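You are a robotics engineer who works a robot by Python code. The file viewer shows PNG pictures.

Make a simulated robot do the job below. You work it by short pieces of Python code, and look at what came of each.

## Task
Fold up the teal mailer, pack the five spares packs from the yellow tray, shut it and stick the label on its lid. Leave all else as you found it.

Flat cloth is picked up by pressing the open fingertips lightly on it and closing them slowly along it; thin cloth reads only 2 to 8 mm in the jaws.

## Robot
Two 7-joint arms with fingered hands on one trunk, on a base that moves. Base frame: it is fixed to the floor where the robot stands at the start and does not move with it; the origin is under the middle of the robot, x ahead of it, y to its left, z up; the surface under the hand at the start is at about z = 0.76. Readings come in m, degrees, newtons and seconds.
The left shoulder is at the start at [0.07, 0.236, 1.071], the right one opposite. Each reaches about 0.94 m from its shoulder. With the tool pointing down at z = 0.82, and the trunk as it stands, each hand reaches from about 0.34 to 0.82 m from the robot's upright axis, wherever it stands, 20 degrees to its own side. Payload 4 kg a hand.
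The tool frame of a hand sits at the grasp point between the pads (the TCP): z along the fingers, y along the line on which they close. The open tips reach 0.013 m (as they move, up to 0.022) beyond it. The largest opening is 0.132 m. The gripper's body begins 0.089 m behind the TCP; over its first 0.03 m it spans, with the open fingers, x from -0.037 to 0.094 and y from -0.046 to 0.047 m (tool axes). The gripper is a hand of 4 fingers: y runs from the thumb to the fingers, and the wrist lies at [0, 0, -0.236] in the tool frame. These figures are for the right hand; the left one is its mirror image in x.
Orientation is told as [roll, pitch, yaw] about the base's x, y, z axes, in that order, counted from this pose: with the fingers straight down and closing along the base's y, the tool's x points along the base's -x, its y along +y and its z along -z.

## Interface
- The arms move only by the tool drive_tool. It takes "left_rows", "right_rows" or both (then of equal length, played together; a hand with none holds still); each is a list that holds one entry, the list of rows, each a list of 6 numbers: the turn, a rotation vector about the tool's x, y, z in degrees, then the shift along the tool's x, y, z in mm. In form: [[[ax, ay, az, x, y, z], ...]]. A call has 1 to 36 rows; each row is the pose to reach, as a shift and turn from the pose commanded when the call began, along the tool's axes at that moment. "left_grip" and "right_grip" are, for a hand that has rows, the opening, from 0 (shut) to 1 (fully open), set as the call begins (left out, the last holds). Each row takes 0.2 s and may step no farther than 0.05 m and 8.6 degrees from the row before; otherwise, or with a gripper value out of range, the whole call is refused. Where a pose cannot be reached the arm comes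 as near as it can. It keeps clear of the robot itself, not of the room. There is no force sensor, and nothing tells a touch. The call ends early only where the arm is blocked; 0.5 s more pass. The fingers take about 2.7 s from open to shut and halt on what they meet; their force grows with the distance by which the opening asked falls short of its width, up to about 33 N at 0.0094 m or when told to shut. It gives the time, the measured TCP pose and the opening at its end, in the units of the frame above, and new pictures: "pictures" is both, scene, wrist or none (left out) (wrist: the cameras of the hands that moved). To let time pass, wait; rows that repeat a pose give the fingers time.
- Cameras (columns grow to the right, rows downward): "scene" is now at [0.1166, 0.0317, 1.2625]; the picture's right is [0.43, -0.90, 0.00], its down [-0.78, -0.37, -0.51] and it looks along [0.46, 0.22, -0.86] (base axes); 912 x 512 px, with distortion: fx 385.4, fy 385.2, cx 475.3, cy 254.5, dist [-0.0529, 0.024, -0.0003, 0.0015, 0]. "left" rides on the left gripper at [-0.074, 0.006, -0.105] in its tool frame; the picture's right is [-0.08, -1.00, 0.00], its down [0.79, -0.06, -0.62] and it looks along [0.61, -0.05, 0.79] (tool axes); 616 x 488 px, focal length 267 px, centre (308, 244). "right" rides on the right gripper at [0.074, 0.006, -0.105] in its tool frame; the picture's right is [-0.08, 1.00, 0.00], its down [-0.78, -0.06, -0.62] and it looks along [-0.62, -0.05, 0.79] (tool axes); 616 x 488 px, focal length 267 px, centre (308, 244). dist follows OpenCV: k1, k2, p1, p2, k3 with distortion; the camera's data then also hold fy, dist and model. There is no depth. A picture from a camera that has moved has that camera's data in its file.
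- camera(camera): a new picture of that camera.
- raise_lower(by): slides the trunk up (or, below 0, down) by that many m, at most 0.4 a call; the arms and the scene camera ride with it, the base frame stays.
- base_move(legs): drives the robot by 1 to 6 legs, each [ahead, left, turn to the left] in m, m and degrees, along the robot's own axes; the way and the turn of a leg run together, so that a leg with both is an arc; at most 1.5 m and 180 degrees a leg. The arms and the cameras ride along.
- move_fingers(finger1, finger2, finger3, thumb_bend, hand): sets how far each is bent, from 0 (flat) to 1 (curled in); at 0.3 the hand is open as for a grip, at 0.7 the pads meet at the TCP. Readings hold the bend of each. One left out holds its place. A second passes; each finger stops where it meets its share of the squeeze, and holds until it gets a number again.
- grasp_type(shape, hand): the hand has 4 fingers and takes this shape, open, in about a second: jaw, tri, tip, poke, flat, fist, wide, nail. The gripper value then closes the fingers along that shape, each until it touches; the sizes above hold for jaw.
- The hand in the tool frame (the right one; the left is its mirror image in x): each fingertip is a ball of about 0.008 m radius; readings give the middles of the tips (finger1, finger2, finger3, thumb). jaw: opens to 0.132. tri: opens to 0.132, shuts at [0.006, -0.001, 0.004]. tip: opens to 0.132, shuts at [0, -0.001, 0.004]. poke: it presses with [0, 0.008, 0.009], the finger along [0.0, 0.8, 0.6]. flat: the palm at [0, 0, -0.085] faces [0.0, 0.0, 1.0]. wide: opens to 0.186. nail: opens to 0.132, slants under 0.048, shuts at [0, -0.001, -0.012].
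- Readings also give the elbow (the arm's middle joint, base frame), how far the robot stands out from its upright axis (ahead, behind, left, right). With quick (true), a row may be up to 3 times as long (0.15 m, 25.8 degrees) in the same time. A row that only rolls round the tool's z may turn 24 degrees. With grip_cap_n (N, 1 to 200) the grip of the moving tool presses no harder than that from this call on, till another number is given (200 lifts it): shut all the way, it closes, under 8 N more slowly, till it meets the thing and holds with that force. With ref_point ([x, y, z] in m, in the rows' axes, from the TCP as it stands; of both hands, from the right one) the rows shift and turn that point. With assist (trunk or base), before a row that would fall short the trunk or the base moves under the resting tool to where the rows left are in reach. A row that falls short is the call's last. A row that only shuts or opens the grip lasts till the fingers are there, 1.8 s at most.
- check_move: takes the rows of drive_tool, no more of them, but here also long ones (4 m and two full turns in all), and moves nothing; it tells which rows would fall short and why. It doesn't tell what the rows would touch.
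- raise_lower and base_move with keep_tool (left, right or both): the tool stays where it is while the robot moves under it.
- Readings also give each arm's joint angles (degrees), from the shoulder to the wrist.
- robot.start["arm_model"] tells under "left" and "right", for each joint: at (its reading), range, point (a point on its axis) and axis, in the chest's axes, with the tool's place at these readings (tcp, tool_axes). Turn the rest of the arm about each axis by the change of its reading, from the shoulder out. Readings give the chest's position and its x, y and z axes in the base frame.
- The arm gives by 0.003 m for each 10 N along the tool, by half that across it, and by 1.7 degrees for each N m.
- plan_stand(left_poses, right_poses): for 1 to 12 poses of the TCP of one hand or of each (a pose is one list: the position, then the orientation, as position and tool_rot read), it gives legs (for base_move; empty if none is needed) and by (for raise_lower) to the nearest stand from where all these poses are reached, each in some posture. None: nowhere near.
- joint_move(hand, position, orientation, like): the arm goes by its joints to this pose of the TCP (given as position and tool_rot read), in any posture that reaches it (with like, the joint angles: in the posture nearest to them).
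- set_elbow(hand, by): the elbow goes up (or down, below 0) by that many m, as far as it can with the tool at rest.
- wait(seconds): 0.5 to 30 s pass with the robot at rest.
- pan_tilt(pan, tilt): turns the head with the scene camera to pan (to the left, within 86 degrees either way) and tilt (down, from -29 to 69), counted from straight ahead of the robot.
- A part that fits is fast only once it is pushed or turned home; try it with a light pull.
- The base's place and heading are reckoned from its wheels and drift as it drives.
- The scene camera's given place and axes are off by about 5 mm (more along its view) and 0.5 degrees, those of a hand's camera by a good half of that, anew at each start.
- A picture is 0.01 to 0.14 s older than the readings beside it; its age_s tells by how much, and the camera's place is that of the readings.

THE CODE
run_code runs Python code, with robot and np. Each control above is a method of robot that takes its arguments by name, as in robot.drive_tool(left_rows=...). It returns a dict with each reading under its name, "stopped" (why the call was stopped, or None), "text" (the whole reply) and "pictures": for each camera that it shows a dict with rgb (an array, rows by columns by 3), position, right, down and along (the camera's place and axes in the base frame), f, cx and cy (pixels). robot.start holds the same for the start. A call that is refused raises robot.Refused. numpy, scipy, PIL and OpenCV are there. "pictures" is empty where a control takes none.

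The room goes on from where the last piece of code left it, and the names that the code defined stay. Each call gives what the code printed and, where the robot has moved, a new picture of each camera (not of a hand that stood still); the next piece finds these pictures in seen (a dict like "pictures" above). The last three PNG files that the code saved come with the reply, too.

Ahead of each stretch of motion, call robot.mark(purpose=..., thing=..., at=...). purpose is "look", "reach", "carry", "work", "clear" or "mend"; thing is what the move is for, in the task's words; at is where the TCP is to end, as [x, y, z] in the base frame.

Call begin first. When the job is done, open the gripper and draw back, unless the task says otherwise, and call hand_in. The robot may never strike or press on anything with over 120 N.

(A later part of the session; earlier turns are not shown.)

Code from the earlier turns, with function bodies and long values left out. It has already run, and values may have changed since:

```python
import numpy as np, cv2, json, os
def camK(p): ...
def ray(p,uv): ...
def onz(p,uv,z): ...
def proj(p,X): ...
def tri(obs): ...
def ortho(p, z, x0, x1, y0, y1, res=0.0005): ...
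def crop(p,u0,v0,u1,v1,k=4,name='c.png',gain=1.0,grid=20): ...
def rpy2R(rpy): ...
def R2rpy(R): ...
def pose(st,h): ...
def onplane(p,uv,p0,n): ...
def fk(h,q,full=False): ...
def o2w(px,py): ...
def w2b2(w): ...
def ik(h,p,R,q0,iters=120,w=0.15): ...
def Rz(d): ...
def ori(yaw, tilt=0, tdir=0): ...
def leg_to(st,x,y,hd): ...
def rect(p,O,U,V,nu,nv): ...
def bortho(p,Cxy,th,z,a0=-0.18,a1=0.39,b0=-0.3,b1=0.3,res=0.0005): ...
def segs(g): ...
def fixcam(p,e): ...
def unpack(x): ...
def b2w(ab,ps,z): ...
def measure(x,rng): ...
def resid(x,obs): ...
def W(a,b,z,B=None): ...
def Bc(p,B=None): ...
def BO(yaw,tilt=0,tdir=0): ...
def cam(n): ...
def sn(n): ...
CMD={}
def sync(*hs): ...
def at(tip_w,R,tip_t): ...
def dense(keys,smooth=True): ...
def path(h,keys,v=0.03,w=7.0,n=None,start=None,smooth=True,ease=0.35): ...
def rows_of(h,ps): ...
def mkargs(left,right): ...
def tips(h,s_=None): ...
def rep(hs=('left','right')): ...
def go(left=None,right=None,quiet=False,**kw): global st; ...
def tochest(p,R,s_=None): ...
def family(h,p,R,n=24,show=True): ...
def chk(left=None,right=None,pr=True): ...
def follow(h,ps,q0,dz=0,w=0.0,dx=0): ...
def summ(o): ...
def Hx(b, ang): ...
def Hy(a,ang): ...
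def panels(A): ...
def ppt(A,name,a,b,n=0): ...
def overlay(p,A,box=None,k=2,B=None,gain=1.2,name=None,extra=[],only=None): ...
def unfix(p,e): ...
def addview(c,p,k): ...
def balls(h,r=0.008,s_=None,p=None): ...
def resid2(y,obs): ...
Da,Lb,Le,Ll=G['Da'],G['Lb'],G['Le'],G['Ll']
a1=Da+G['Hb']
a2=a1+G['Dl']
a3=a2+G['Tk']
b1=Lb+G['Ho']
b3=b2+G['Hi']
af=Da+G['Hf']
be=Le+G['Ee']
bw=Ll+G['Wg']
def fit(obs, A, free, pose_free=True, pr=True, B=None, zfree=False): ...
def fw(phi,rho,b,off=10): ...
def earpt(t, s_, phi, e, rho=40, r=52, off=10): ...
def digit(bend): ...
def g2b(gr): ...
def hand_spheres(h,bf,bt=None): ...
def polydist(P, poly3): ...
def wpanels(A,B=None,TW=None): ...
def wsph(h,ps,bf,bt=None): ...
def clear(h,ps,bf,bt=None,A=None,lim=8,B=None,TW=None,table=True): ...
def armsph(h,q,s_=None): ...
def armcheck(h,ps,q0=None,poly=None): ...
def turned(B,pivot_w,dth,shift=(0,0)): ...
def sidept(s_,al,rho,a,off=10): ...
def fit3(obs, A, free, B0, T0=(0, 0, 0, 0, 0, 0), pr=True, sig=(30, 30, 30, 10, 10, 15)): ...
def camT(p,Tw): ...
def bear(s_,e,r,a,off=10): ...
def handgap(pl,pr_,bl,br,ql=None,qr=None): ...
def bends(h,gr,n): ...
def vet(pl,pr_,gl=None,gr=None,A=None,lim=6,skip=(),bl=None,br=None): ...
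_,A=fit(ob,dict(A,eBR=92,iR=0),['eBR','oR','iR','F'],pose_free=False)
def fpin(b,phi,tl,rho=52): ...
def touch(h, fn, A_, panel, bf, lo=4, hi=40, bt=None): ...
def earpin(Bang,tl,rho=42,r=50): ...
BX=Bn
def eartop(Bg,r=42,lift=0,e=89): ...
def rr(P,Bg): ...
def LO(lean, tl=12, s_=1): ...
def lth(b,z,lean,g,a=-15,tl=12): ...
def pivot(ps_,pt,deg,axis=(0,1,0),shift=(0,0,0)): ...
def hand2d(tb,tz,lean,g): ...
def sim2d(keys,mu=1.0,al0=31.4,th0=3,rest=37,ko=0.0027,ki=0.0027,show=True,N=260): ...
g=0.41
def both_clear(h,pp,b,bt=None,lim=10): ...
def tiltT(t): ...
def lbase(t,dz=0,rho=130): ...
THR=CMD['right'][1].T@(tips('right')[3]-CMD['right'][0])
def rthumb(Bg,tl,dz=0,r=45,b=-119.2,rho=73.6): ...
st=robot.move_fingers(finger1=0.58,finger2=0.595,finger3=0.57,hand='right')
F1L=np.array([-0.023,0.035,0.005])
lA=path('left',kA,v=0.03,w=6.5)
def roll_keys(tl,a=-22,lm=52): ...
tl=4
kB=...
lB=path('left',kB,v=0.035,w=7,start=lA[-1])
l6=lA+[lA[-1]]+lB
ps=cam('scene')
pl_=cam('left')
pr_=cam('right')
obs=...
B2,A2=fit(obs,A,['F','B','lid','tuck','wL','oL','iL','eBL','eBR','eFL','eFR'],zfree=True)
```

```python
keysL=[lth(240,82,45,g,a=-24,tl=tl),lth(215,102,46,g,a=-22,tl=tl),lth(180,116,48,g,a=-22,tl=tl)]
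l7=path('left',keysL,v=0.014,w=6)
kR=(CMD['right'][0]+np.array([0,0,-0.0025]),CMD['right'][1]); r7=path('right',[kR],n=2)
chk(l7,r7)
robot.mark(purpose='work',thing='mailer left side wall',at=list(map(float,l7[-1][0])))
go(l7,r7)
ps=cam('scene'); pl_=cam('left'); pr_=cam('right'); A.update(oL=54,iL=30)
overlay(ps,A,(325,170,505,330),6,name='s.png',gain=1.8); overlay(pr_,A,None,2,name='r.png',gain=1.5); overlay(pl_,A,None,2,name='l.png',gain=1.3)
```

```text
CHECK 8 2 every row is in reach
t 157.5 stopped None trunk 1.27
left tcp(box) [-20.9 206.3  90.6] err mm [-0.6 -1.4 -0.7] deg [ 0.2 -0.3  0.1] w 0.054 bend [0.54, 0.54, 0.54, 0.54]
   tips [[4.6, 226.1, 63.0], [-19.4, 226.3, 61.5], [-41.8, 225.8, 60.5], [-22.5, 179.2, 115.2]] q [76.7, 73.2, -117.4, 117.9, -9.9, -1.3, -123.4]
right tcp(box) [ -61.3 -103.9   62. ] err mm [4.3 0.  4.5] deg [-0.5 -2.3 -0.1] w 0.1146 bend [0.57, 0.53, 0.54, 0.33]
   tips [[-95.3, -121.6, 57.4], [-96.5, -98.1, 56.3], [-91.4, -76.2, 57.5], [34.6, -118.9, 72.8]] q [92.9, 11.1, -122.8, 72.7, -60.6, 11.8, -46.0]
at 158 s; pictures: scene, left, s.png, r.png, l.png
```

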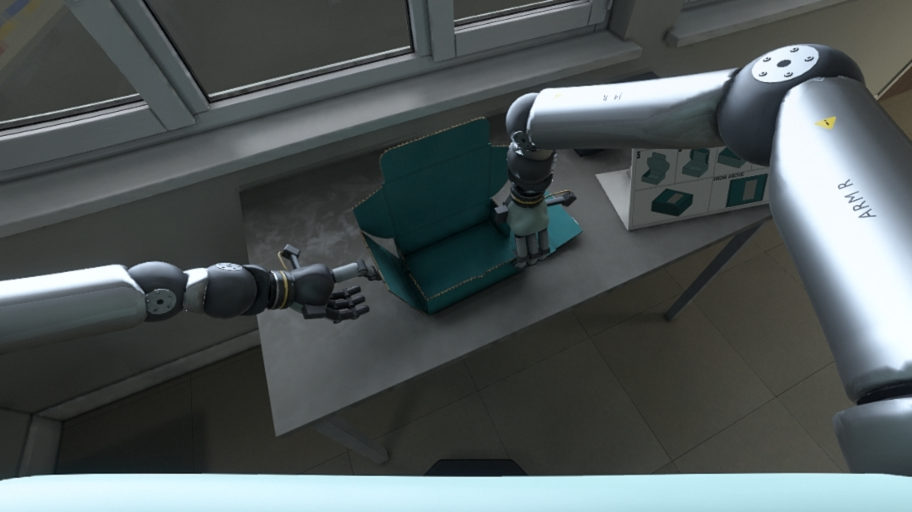

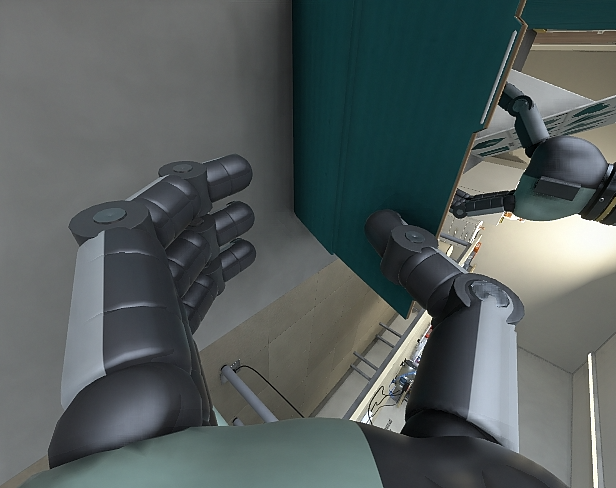

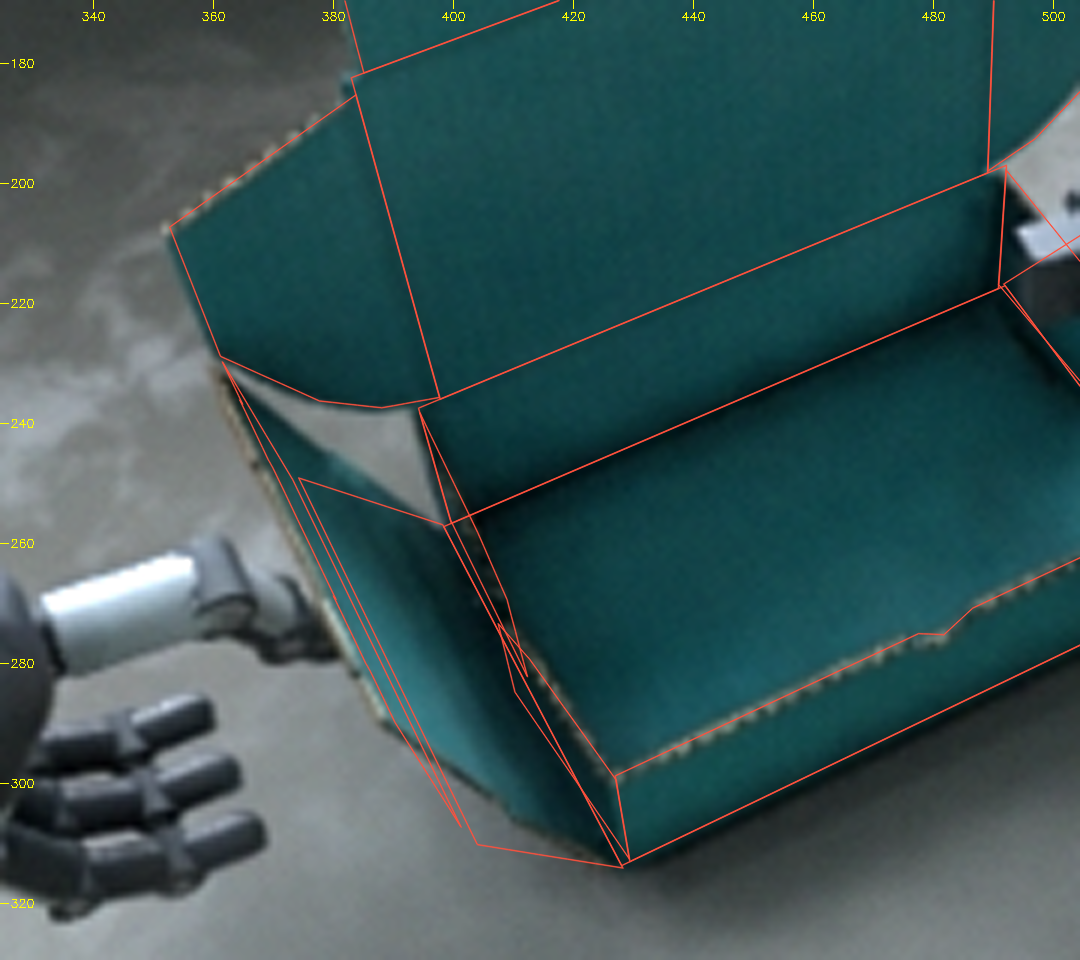

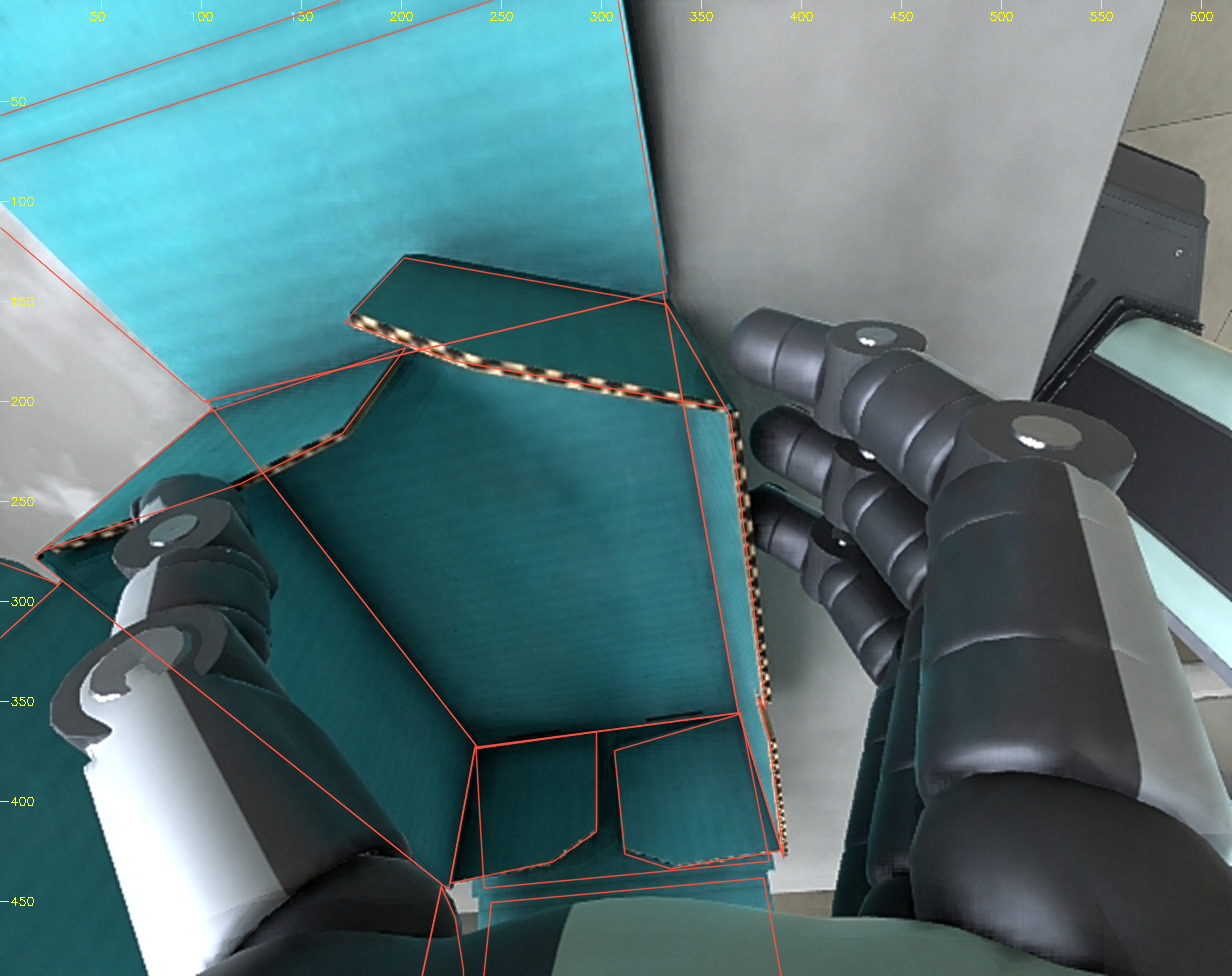

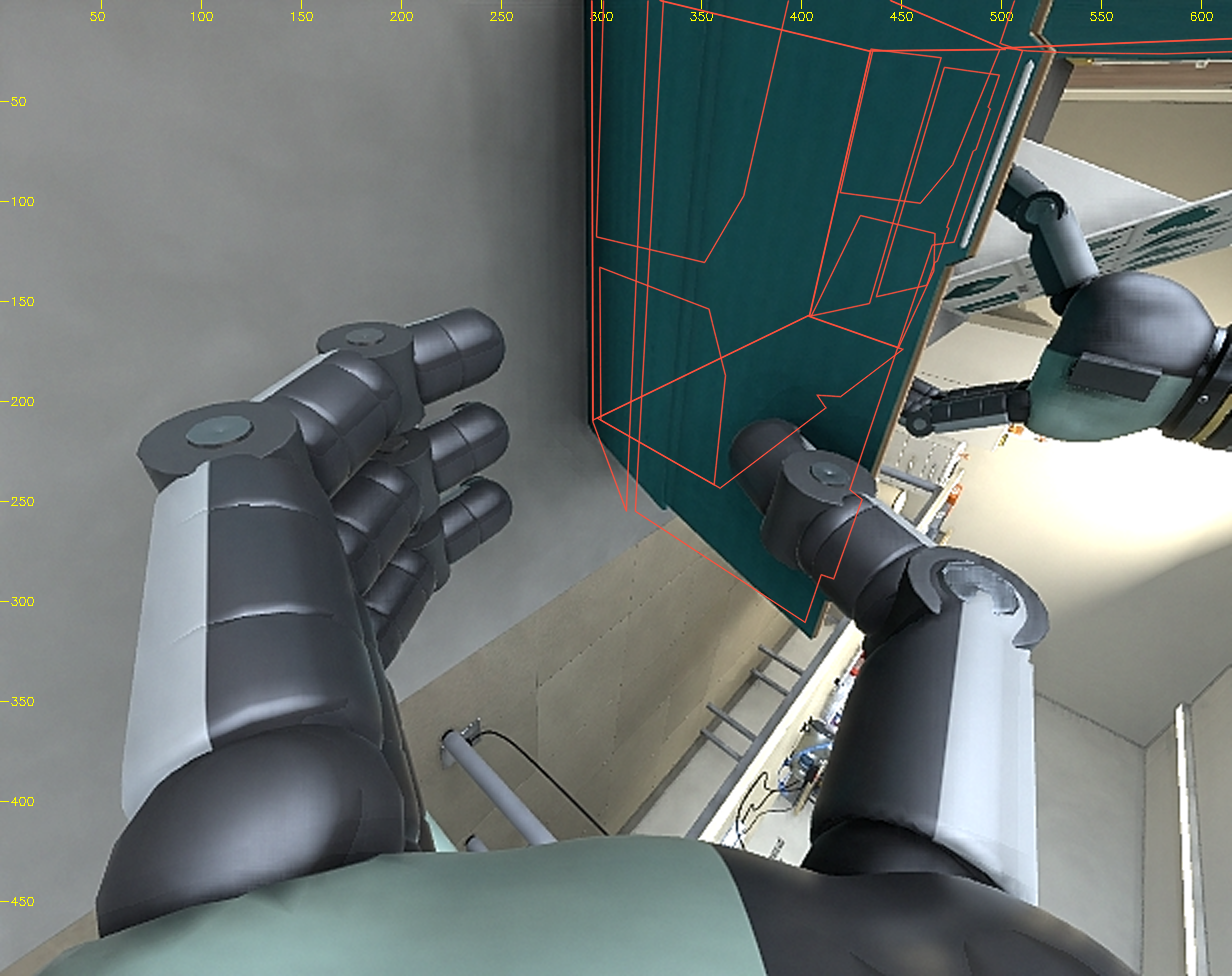

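```python
robot.mark(purpose='mend',thing='mailer lid wing (let it lean back past the inner wall)',at=list(map(float,pose(st,'right')[0])))
st=robot.move_fingers(finger1=0.46,finger2=0.44,finger3=0.43,hand='right'); rep(['right'])
thc=CMD['right'][0]+CMD['right'][1]@THR; RPRESS=CMD['right']
k=pivot(CMD['right'],thc,-3.0,shift=(6,0,11))
go(None,path('right',[k],n=4)); print(st['right_fingertips'])
ps=cam('scene'); pl_=cam('left'); pr_=cam('right'); A.update(F=72,B=89)
overlay(ps,A,(325,110,525,330),5,name='s.png',gain=1.8); overlay(pr_,A,None,2,name='r.png',gain=1.5); overlay(pl_,A,None,2,name='l.png',gain=1.3)
```

```text
t 158.8 stopped None trunk 1.2693
right tcp(box) [ -62.2 -105.    60.1] err mm [ 3.5 -1.1  2.6] deg [-0.6 -1.8 -0.1] w 0.1354 bend [0.46, 0.44, 0.42, 0.31]
   tips [[-112.8, -120.1, 55.8], [-113.0, -97.5, 55.6], [-112.7, -73.8, 55.8], [37.7, -120.1, 71.0]] q [92.8, 10.8, -122.9, 72.1, -60.8, 12.1, -46.1]
t 160.4 stopped None trunk 1.2693
right tcp(box) [ -57.8 -104.3   62. ] err mm [ 1.8 -0.4 -1.7] deg [-0.3 -0.3  0.2] w 0.1339 bend [0.46, 0.43, 0.39, 0.32]
   tips [[-108.0, -119.8, 55.6], [-109.1, -96.7, 56.6], [-113.5, -72.8, 58.2], [39.8, -119.0, 75.3]] q [93.1, 11.6, -122.5, 73.5, -59.9, 10.9, -46.0]
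[[0.0227, 0.0475, 0.0062], [0.0, 0.0519, 0.005], [-0.0229, 0.0598, 0.0033], [0.0002, -0.0987, -0.0126]]
at 160 s; pictures: scene, right, s.png, r.png, l.png
```

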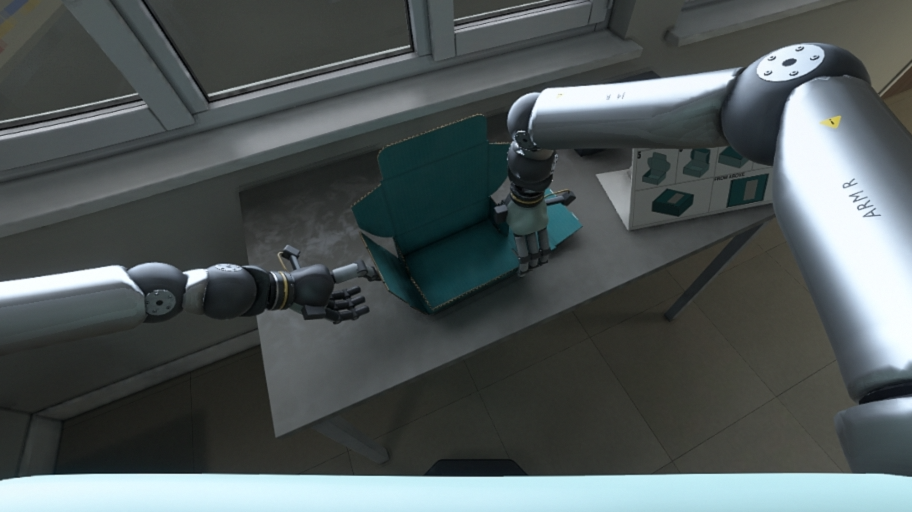

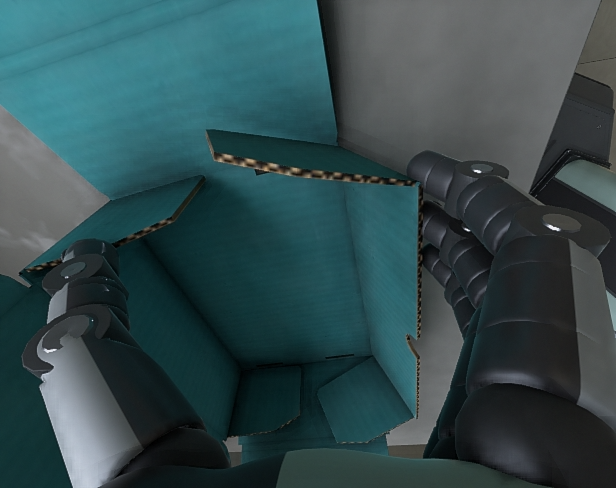

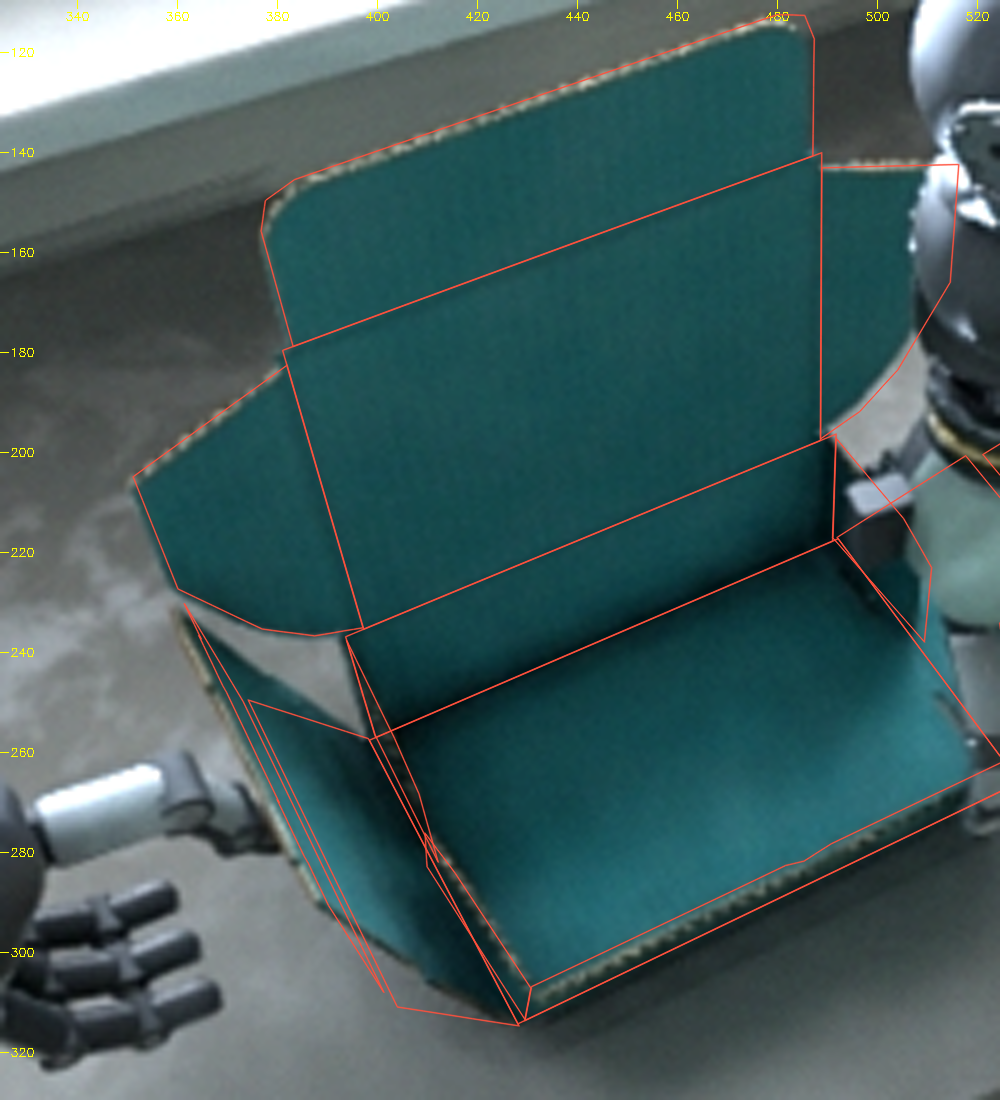

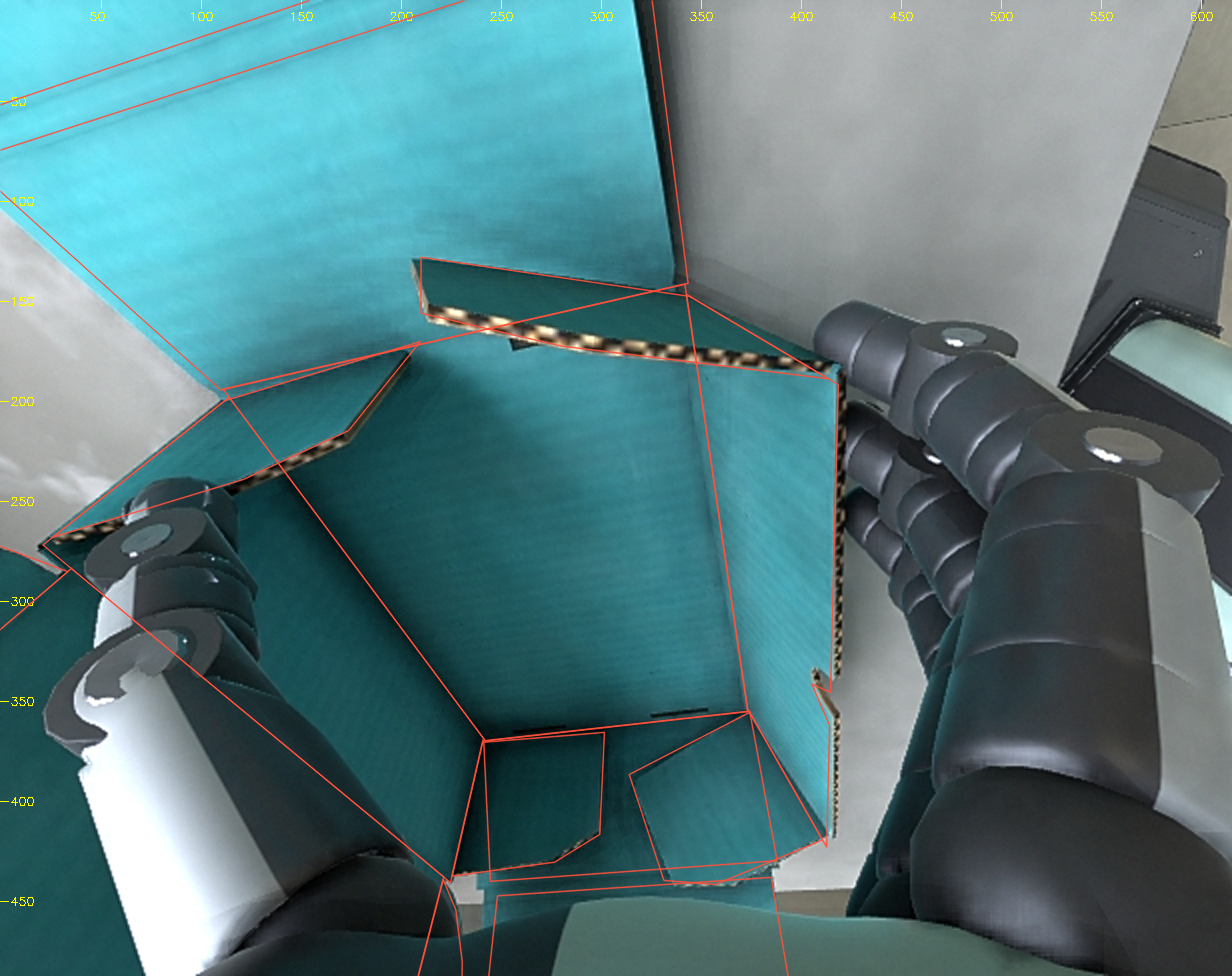

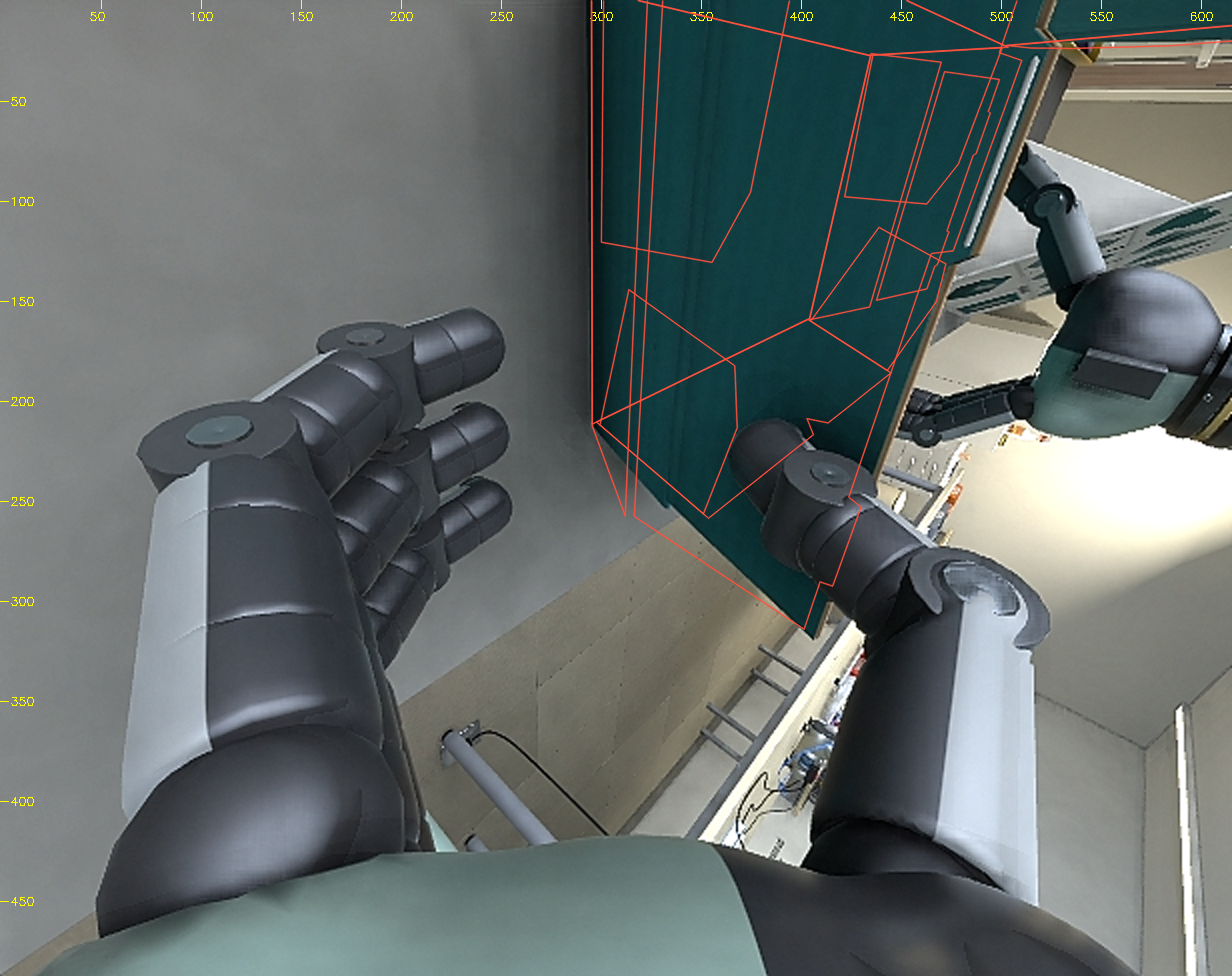

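```python
l8=path('left',[lth(167,118,49,g,a=-22,tl=tl)],n=3)
kR=(RPRESS[0]+Rz(BX['th'])@np.array([0.001,0,0.002]),RPRESS[1])
r8=[CMD['right']]*3+path('right',[kR],n=3)
robot.mark(purpose='work',thing='mailer left side wall',at=list(map(float,l8[-1][0])))
go(l8,r8); print(st['right_fingertips'])
ps=cam('scene'); pl_=cam('left'); pr_=cam('right'); A.update(F=71,B=91,oL=68,iL=15)
overlay(ps,A,(325,110,525,330),5,name='s.png',gain=1.8); overlay(pr_,A,None,2,name='r.png',gain=1.5); overlay(pl_,A,None,2,name='l.png',gain=1.3)
```

```text
t 162.1 stopped None trunk 1.2705
left tcp(box) [-21.4 193.5  90.8] err mm [-1.1 -0.7 -2.1] deg [-0.   0.1  0.3] w 0.0543 bend [0.54, 0.54, 0.54, 0.53]
   tips [[3.9, 212.8, 62.6], [-20.2, 212.9, 61.3], [-42.6, 212.3, 60.5], [-22.7, 167.0, 115.9]] q [75.8, 71.6, -116.9, 117.2, -8.5, -1.4, -122.8]
right tcp(box) [ -60.3 -104.9   63.5] err mm [ 4.4 -1.   4. ] deg [-0.3 -1.7  0.1] w 0.1348 bend [0.46, 0.44, 0.43, 0.32]
   tips [[-110.8, -120.3, 58.5], [-111.7, -97.2, 59.6], [-108.0, -74.4, 58.9], [38.2, -119.3, 73.6]] q [92.8, 10.6, -122.8, 71.6, -61.0, 12.8, -46.7]
[[0.0227, 0.0475, 0.0062], [0.0, 0.0519, 0.005], [-0.0231, 0.0516, 0.0054], [-0.0003, -0.0993, -0.0122]]
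at 162 s; pictures: scene, right, left, s.png, r.png, l.png
```

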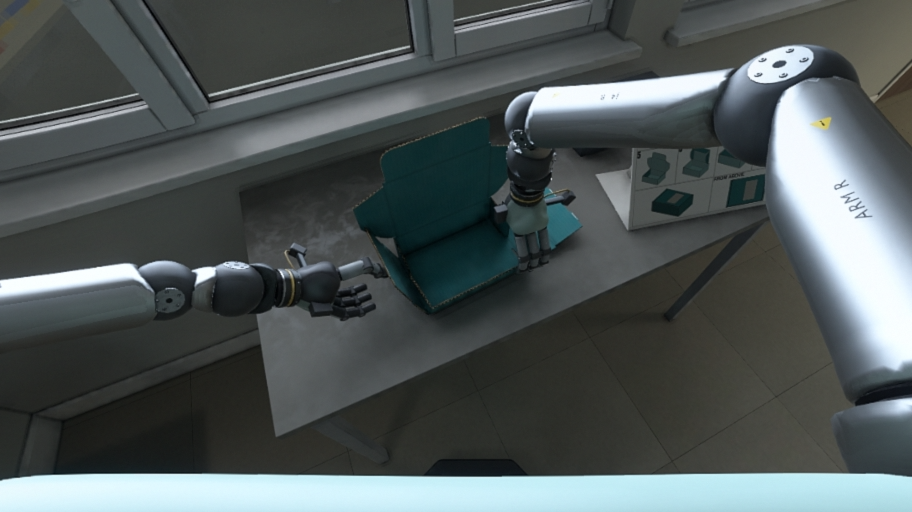

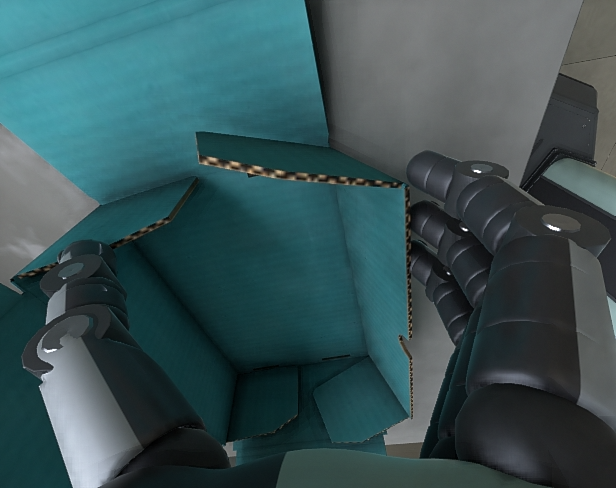

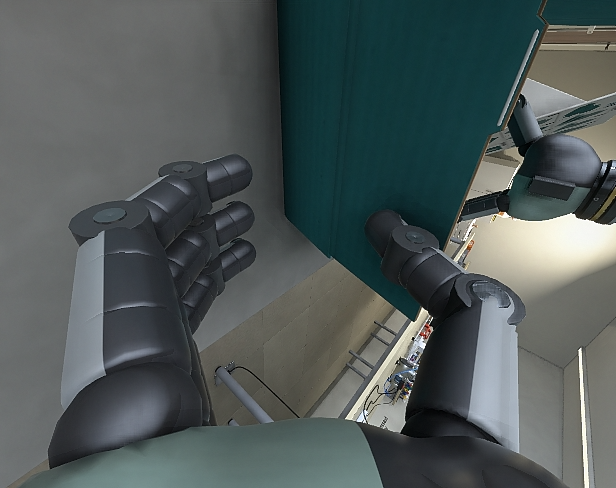

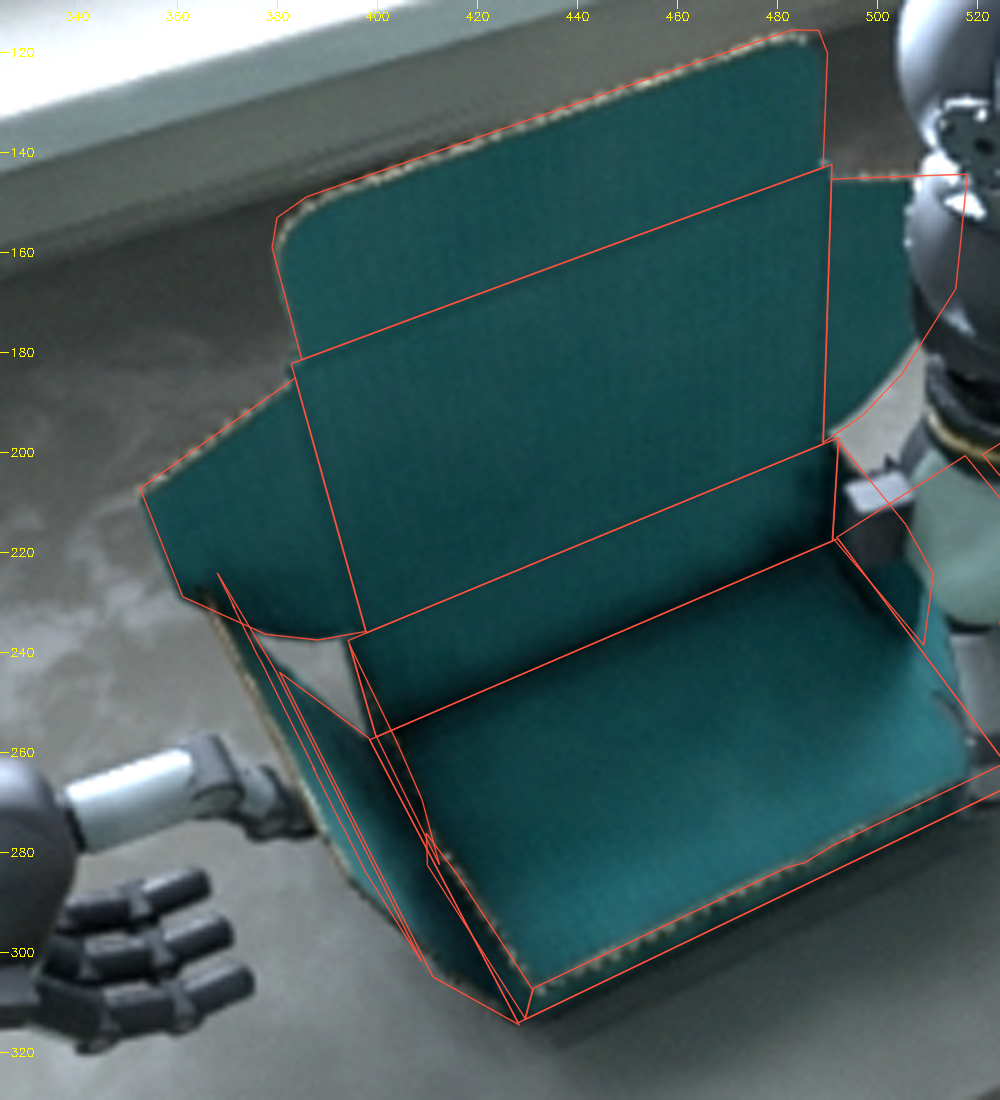

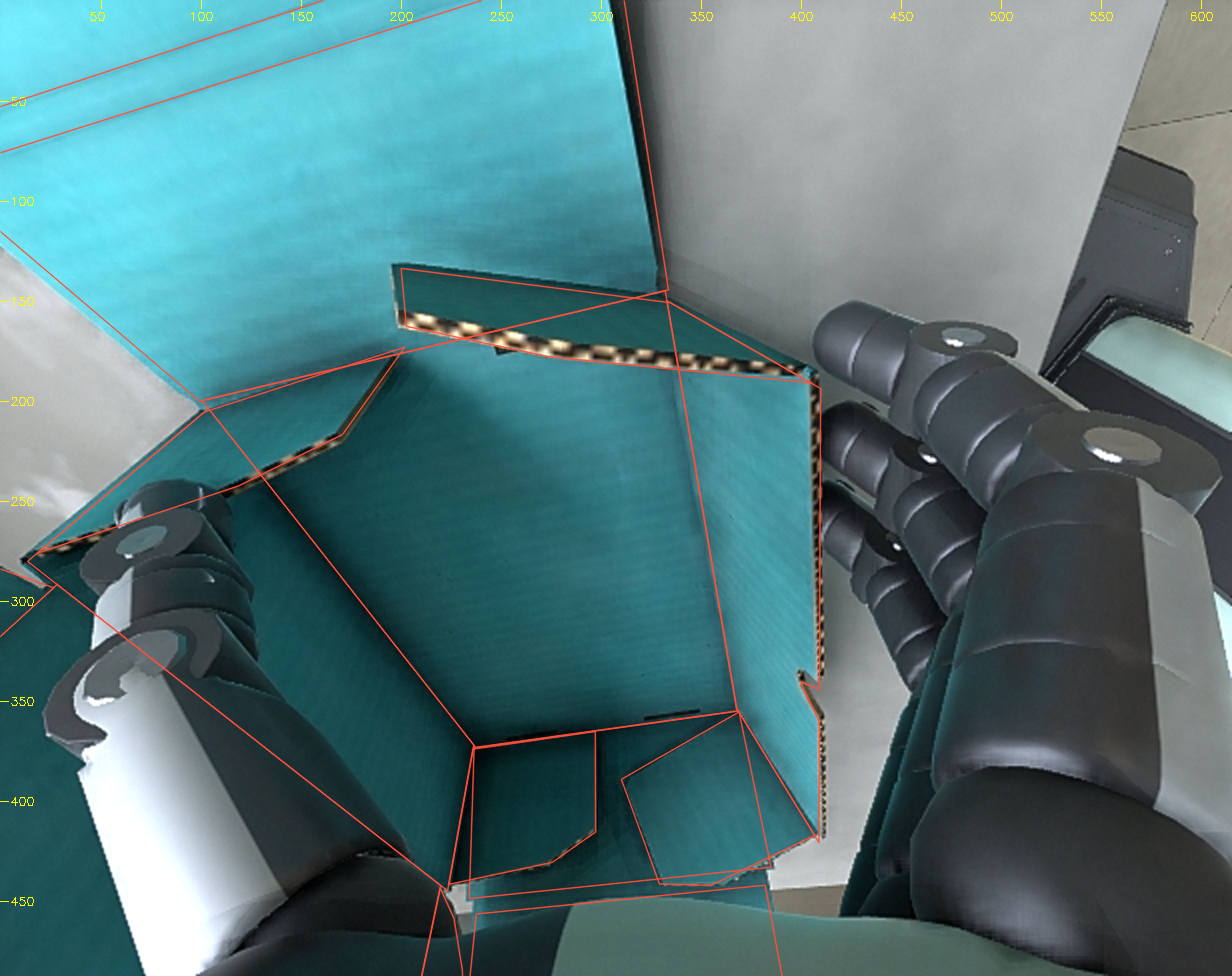

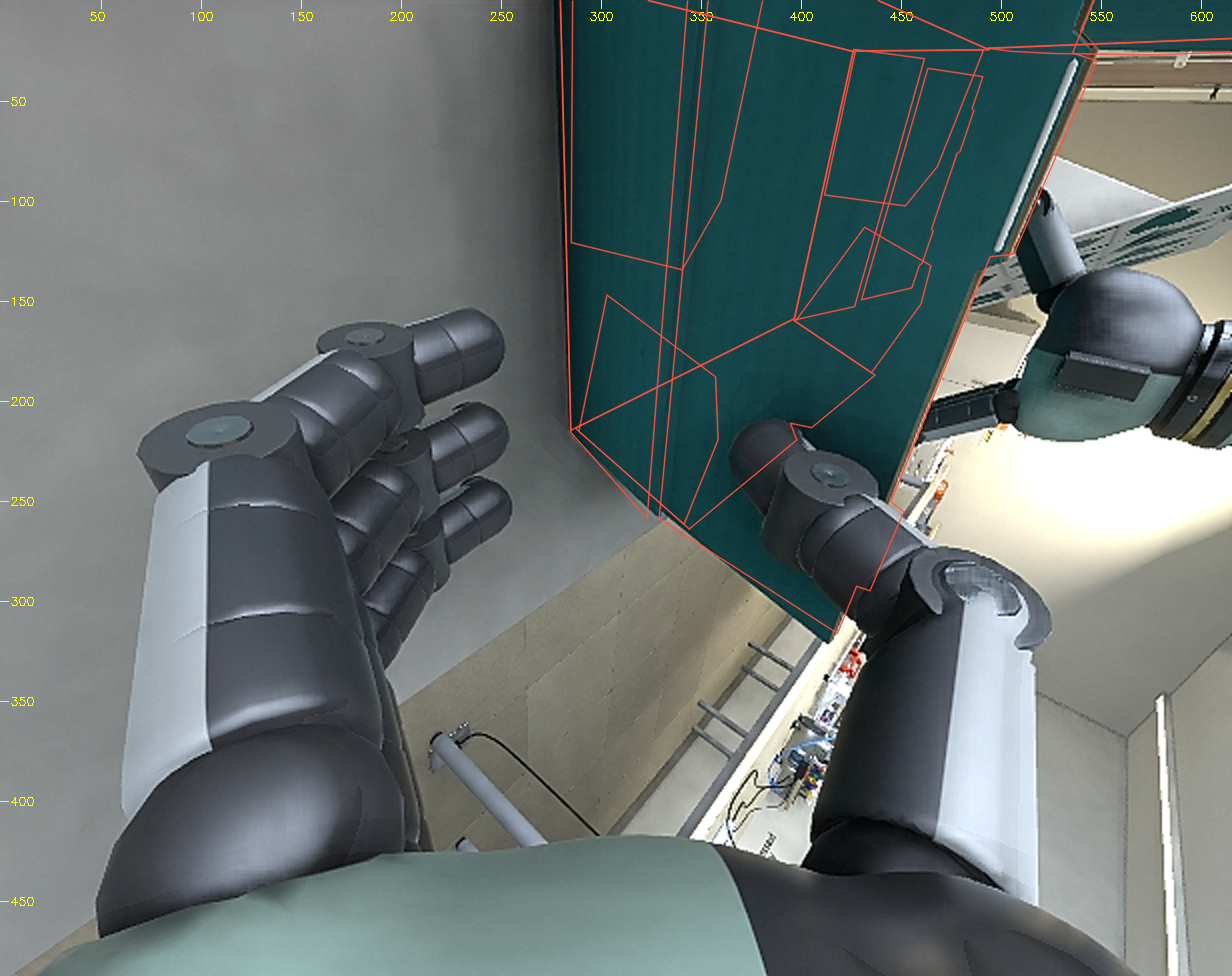

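```python
robot.mark(purpose='work',thing='mailer front wall',at=list(map(float,pose(st,'right')[0])))
st=robot.move_fingers(finger1=0.58,finger2=0.62,finger3=0.595,hand='right'); rep(['right']); print(st['right_fingertips'])
ps=cam('scene'); pr_=cam('right'); A.update(F=87,B=91.3,oL=70,iL=11)
overlay(ps,A,(325,110,525,330),5,name='s.png',gain=1.8); overlay(pr_,A,None,2,name='r.png',gain=1.5)
```

```text
t 163.5 stopped None trunk 1.2705
right tcp(box) [ -61.4 -103.7   62.6] err mm [3.3 0.2 3.1] deg [-0.6 -1.2  0. ] w 0.1175 bend [0.56, 0.62, 0.57, 0.33]
   tips [[-94.8, -122.7, 58.0], [-82.5, -100.4, 57.3], [-86.7, -76.7, 58.1], [37.0, -118.6, 72.2]] q [92.9, 10.3, -122.9, 71.5, -61.5, 13.0, -46.6]
[[0.0238, 0.03, 0.0059], [-0.0002, 0.0212, 0.0059], [-0.0229, 0.0289, 0.005], [0.0, -0.0992, -0.0125]]
at 164 s; pictures: scene, right, s.png, r.png
```

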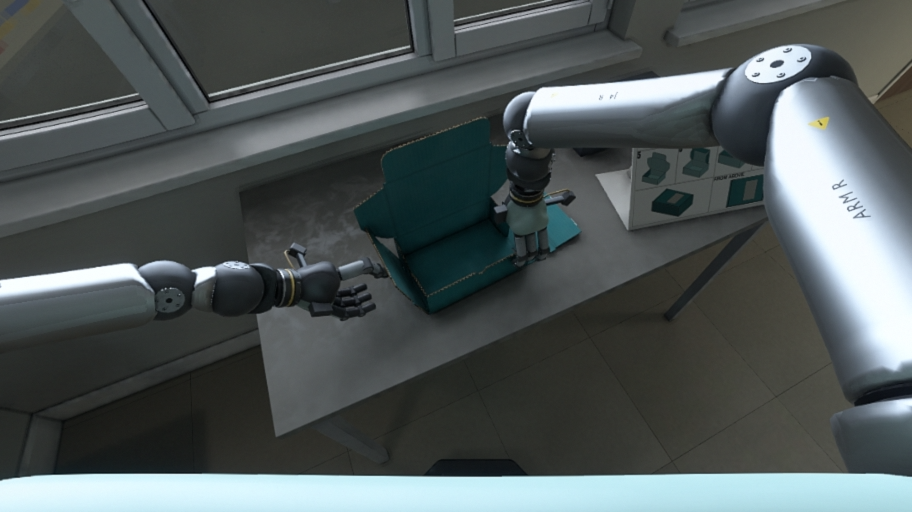

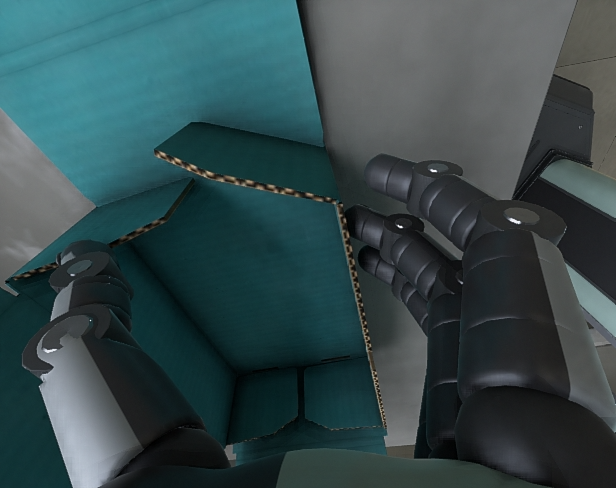

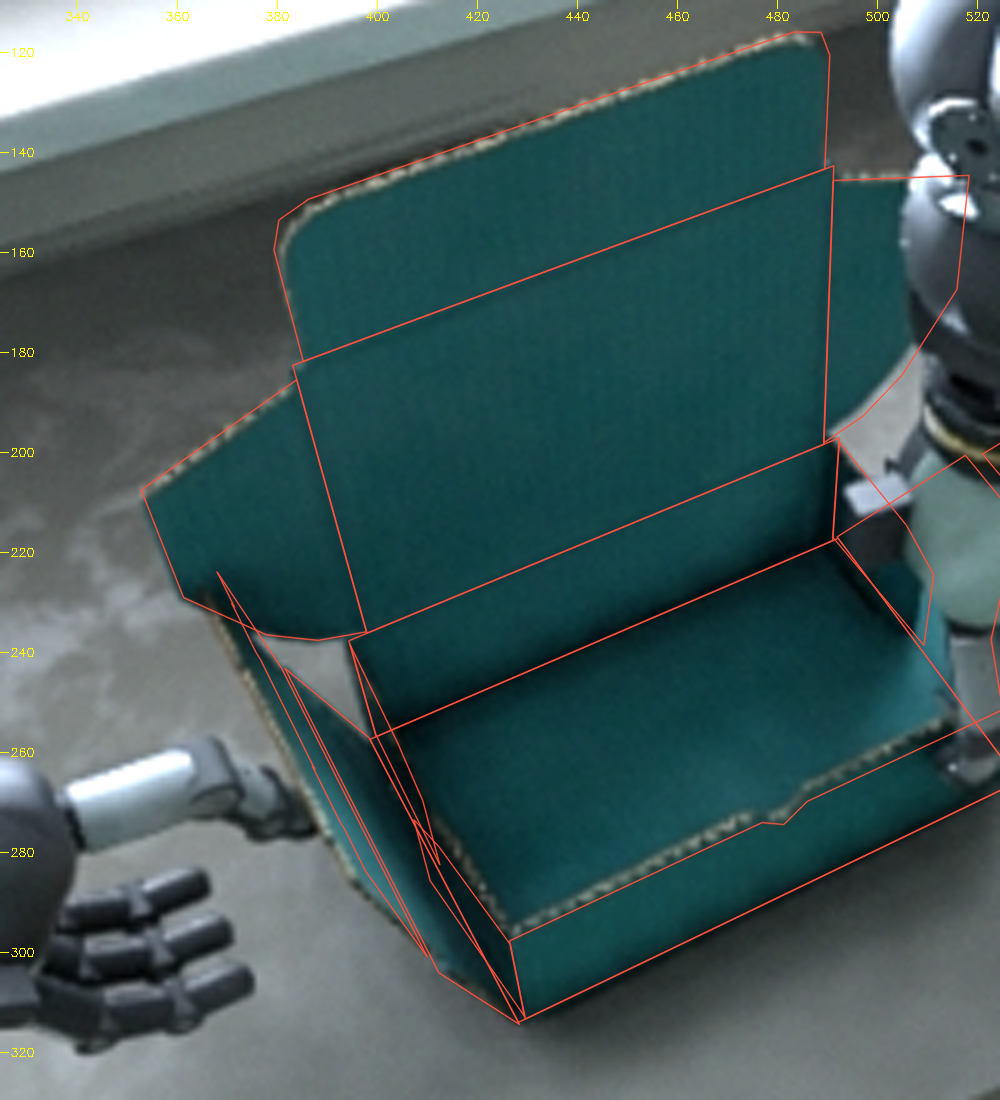

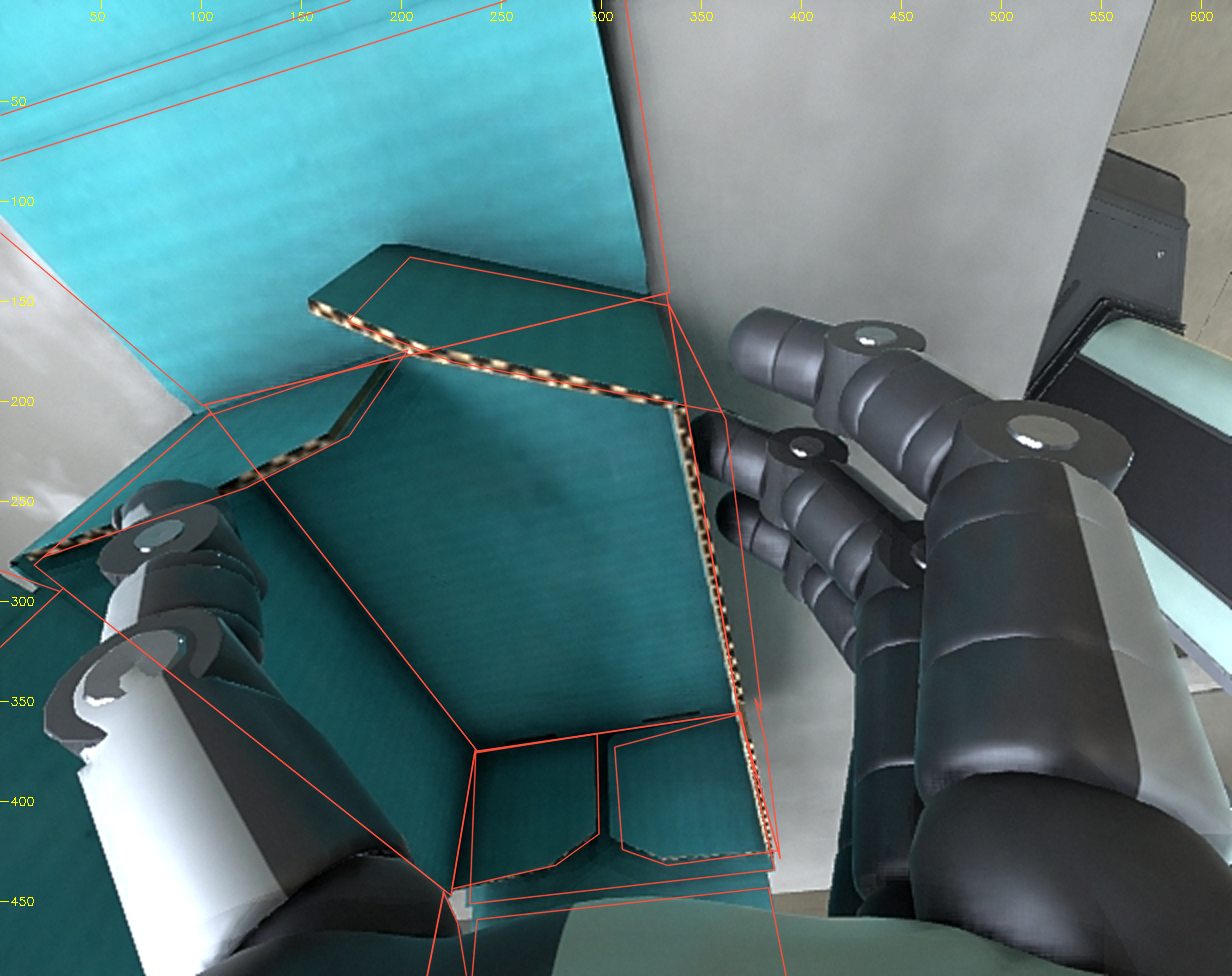

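```python
FT=np.array([0,0.0355,0.005]); aL=-20
keysL=[lth(141,121,50,g,a=aL,tl=tl),at(W(aL+3,152,65),LO(52,tl),FT),at(W(aL+3,133,62),LO(50,tl),FT),at(W(aL+3,131,61),LO(43,tl),FT)]
l9=path('left',keysL,v=0.014,w=5)
kR=(CMD['right'][0]+np.array([0,0,-0.004]),CMD['right'][1]); r9=path('right',[kR],n=2)
l9=[CMD['left']]+l9
vet(l9,r9,A=dict(A,F=90.5,eFL=90),lim=8,skip=('oL','iL','eBR','F','eFR'),br=0.55)
print(np.round([Bc(p[0]+p[1]@FT) for p in l9]).tolist())
robot.mark(purpose='work',thing='mailer left side wall (roll the inner wall over the ears)',at=list(map(float,l9[-1][0])))
go(l9,r9)
ps=cam('scene'); pl_=cam('left'); pr_=cam('right'); A.update(F=90.5,B=91.3,oL=90,iL=65,eFL=90,eBL=90)
overlay(ps,A,(325,110,525,330),5,name='s.png',gain=1.8); overlay(pr_,A,None,2,name='r.png',gain=1.5); overlay(pl_,A,None,2,name='l.png',gain=1.3)
```

```text
left err 0.000 margins [ 91.  75.  30.  27.  67. 104.  49.] end [  79.   56. -114.  113.  -17.  -11. -110.] arm-obstacle mm 635
   left 7 {'eFL': ('f3.2', 5.2), 'eBL': ('f1.2', 6.2)}
   left 8 {'eFL': ('f3.2', 3.0), 'eBL': ('f1.2', 3.8)}
   left 9 {'eFL': ('f3.2', 3.4), 'eBL': ('f1.2', 4.2)}
right err 0.000 margins [ 78.  33.  24.  68.  22. 100. 124.] end [  92.   10. -123.   70.  -62.   15.  -48.] arm-obstacle mm 280
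hand gap (130, 'th.1', 'aux', 9)
CHECK 10 2 every row is in reach
[[-18.0, 214.0, 63.0], [-17.0, 205.0, 64.0], [-16.0, 194.0, 65.0], [-16.0, 182.0, 65.0], [-16.0, 169.0, 65.0], [-17.0, 156.0, 65.0], [-17.0, 143.0, 64.0], [-17.0, 133.0, 62.0], [-17.0, 131.0, 61.0], [-17.0, 131.0, 61.0]]
t 166.2 stopped None trunk 1.2697
left tcp(box) [-20.2 108.   88.3] err mm [-1.2 -0.4 -0.5] deg [-0.2  0.1  0.1] w 0.0556 bend [0.54, 0.54, 0.54, 0.53]
   tips [[5.0, 130.2, 62.2], [-19.0, 130.3, 60.9], [-41.4, 129.8, 60.0], [-21.2, 77.2, 110.9]] q [79.4, 55.7, -114.6, 113.1, -16.6, -11.1, -110.4]
right tcp(box) [ -60.4 -105.    58.6] err mm [ 4.3 -1.1  3.1] deg [-0.7 -2.4  0.1] w 0.1187 bend [0.56, 0.62, 0.59, 0.33]
   tips [[-93.7, -124.1, 53.3], [-82.6, -101.2, 54.2], [-81.9, -78.4, 54.0], [39.3, -119.2, 71.3]] q [92.7, 10.8, -122.8, 72.4, -60.5, 11.4, -46.2]
at 166 s; pictures: scene, left, s.png, r.png, l.png
```

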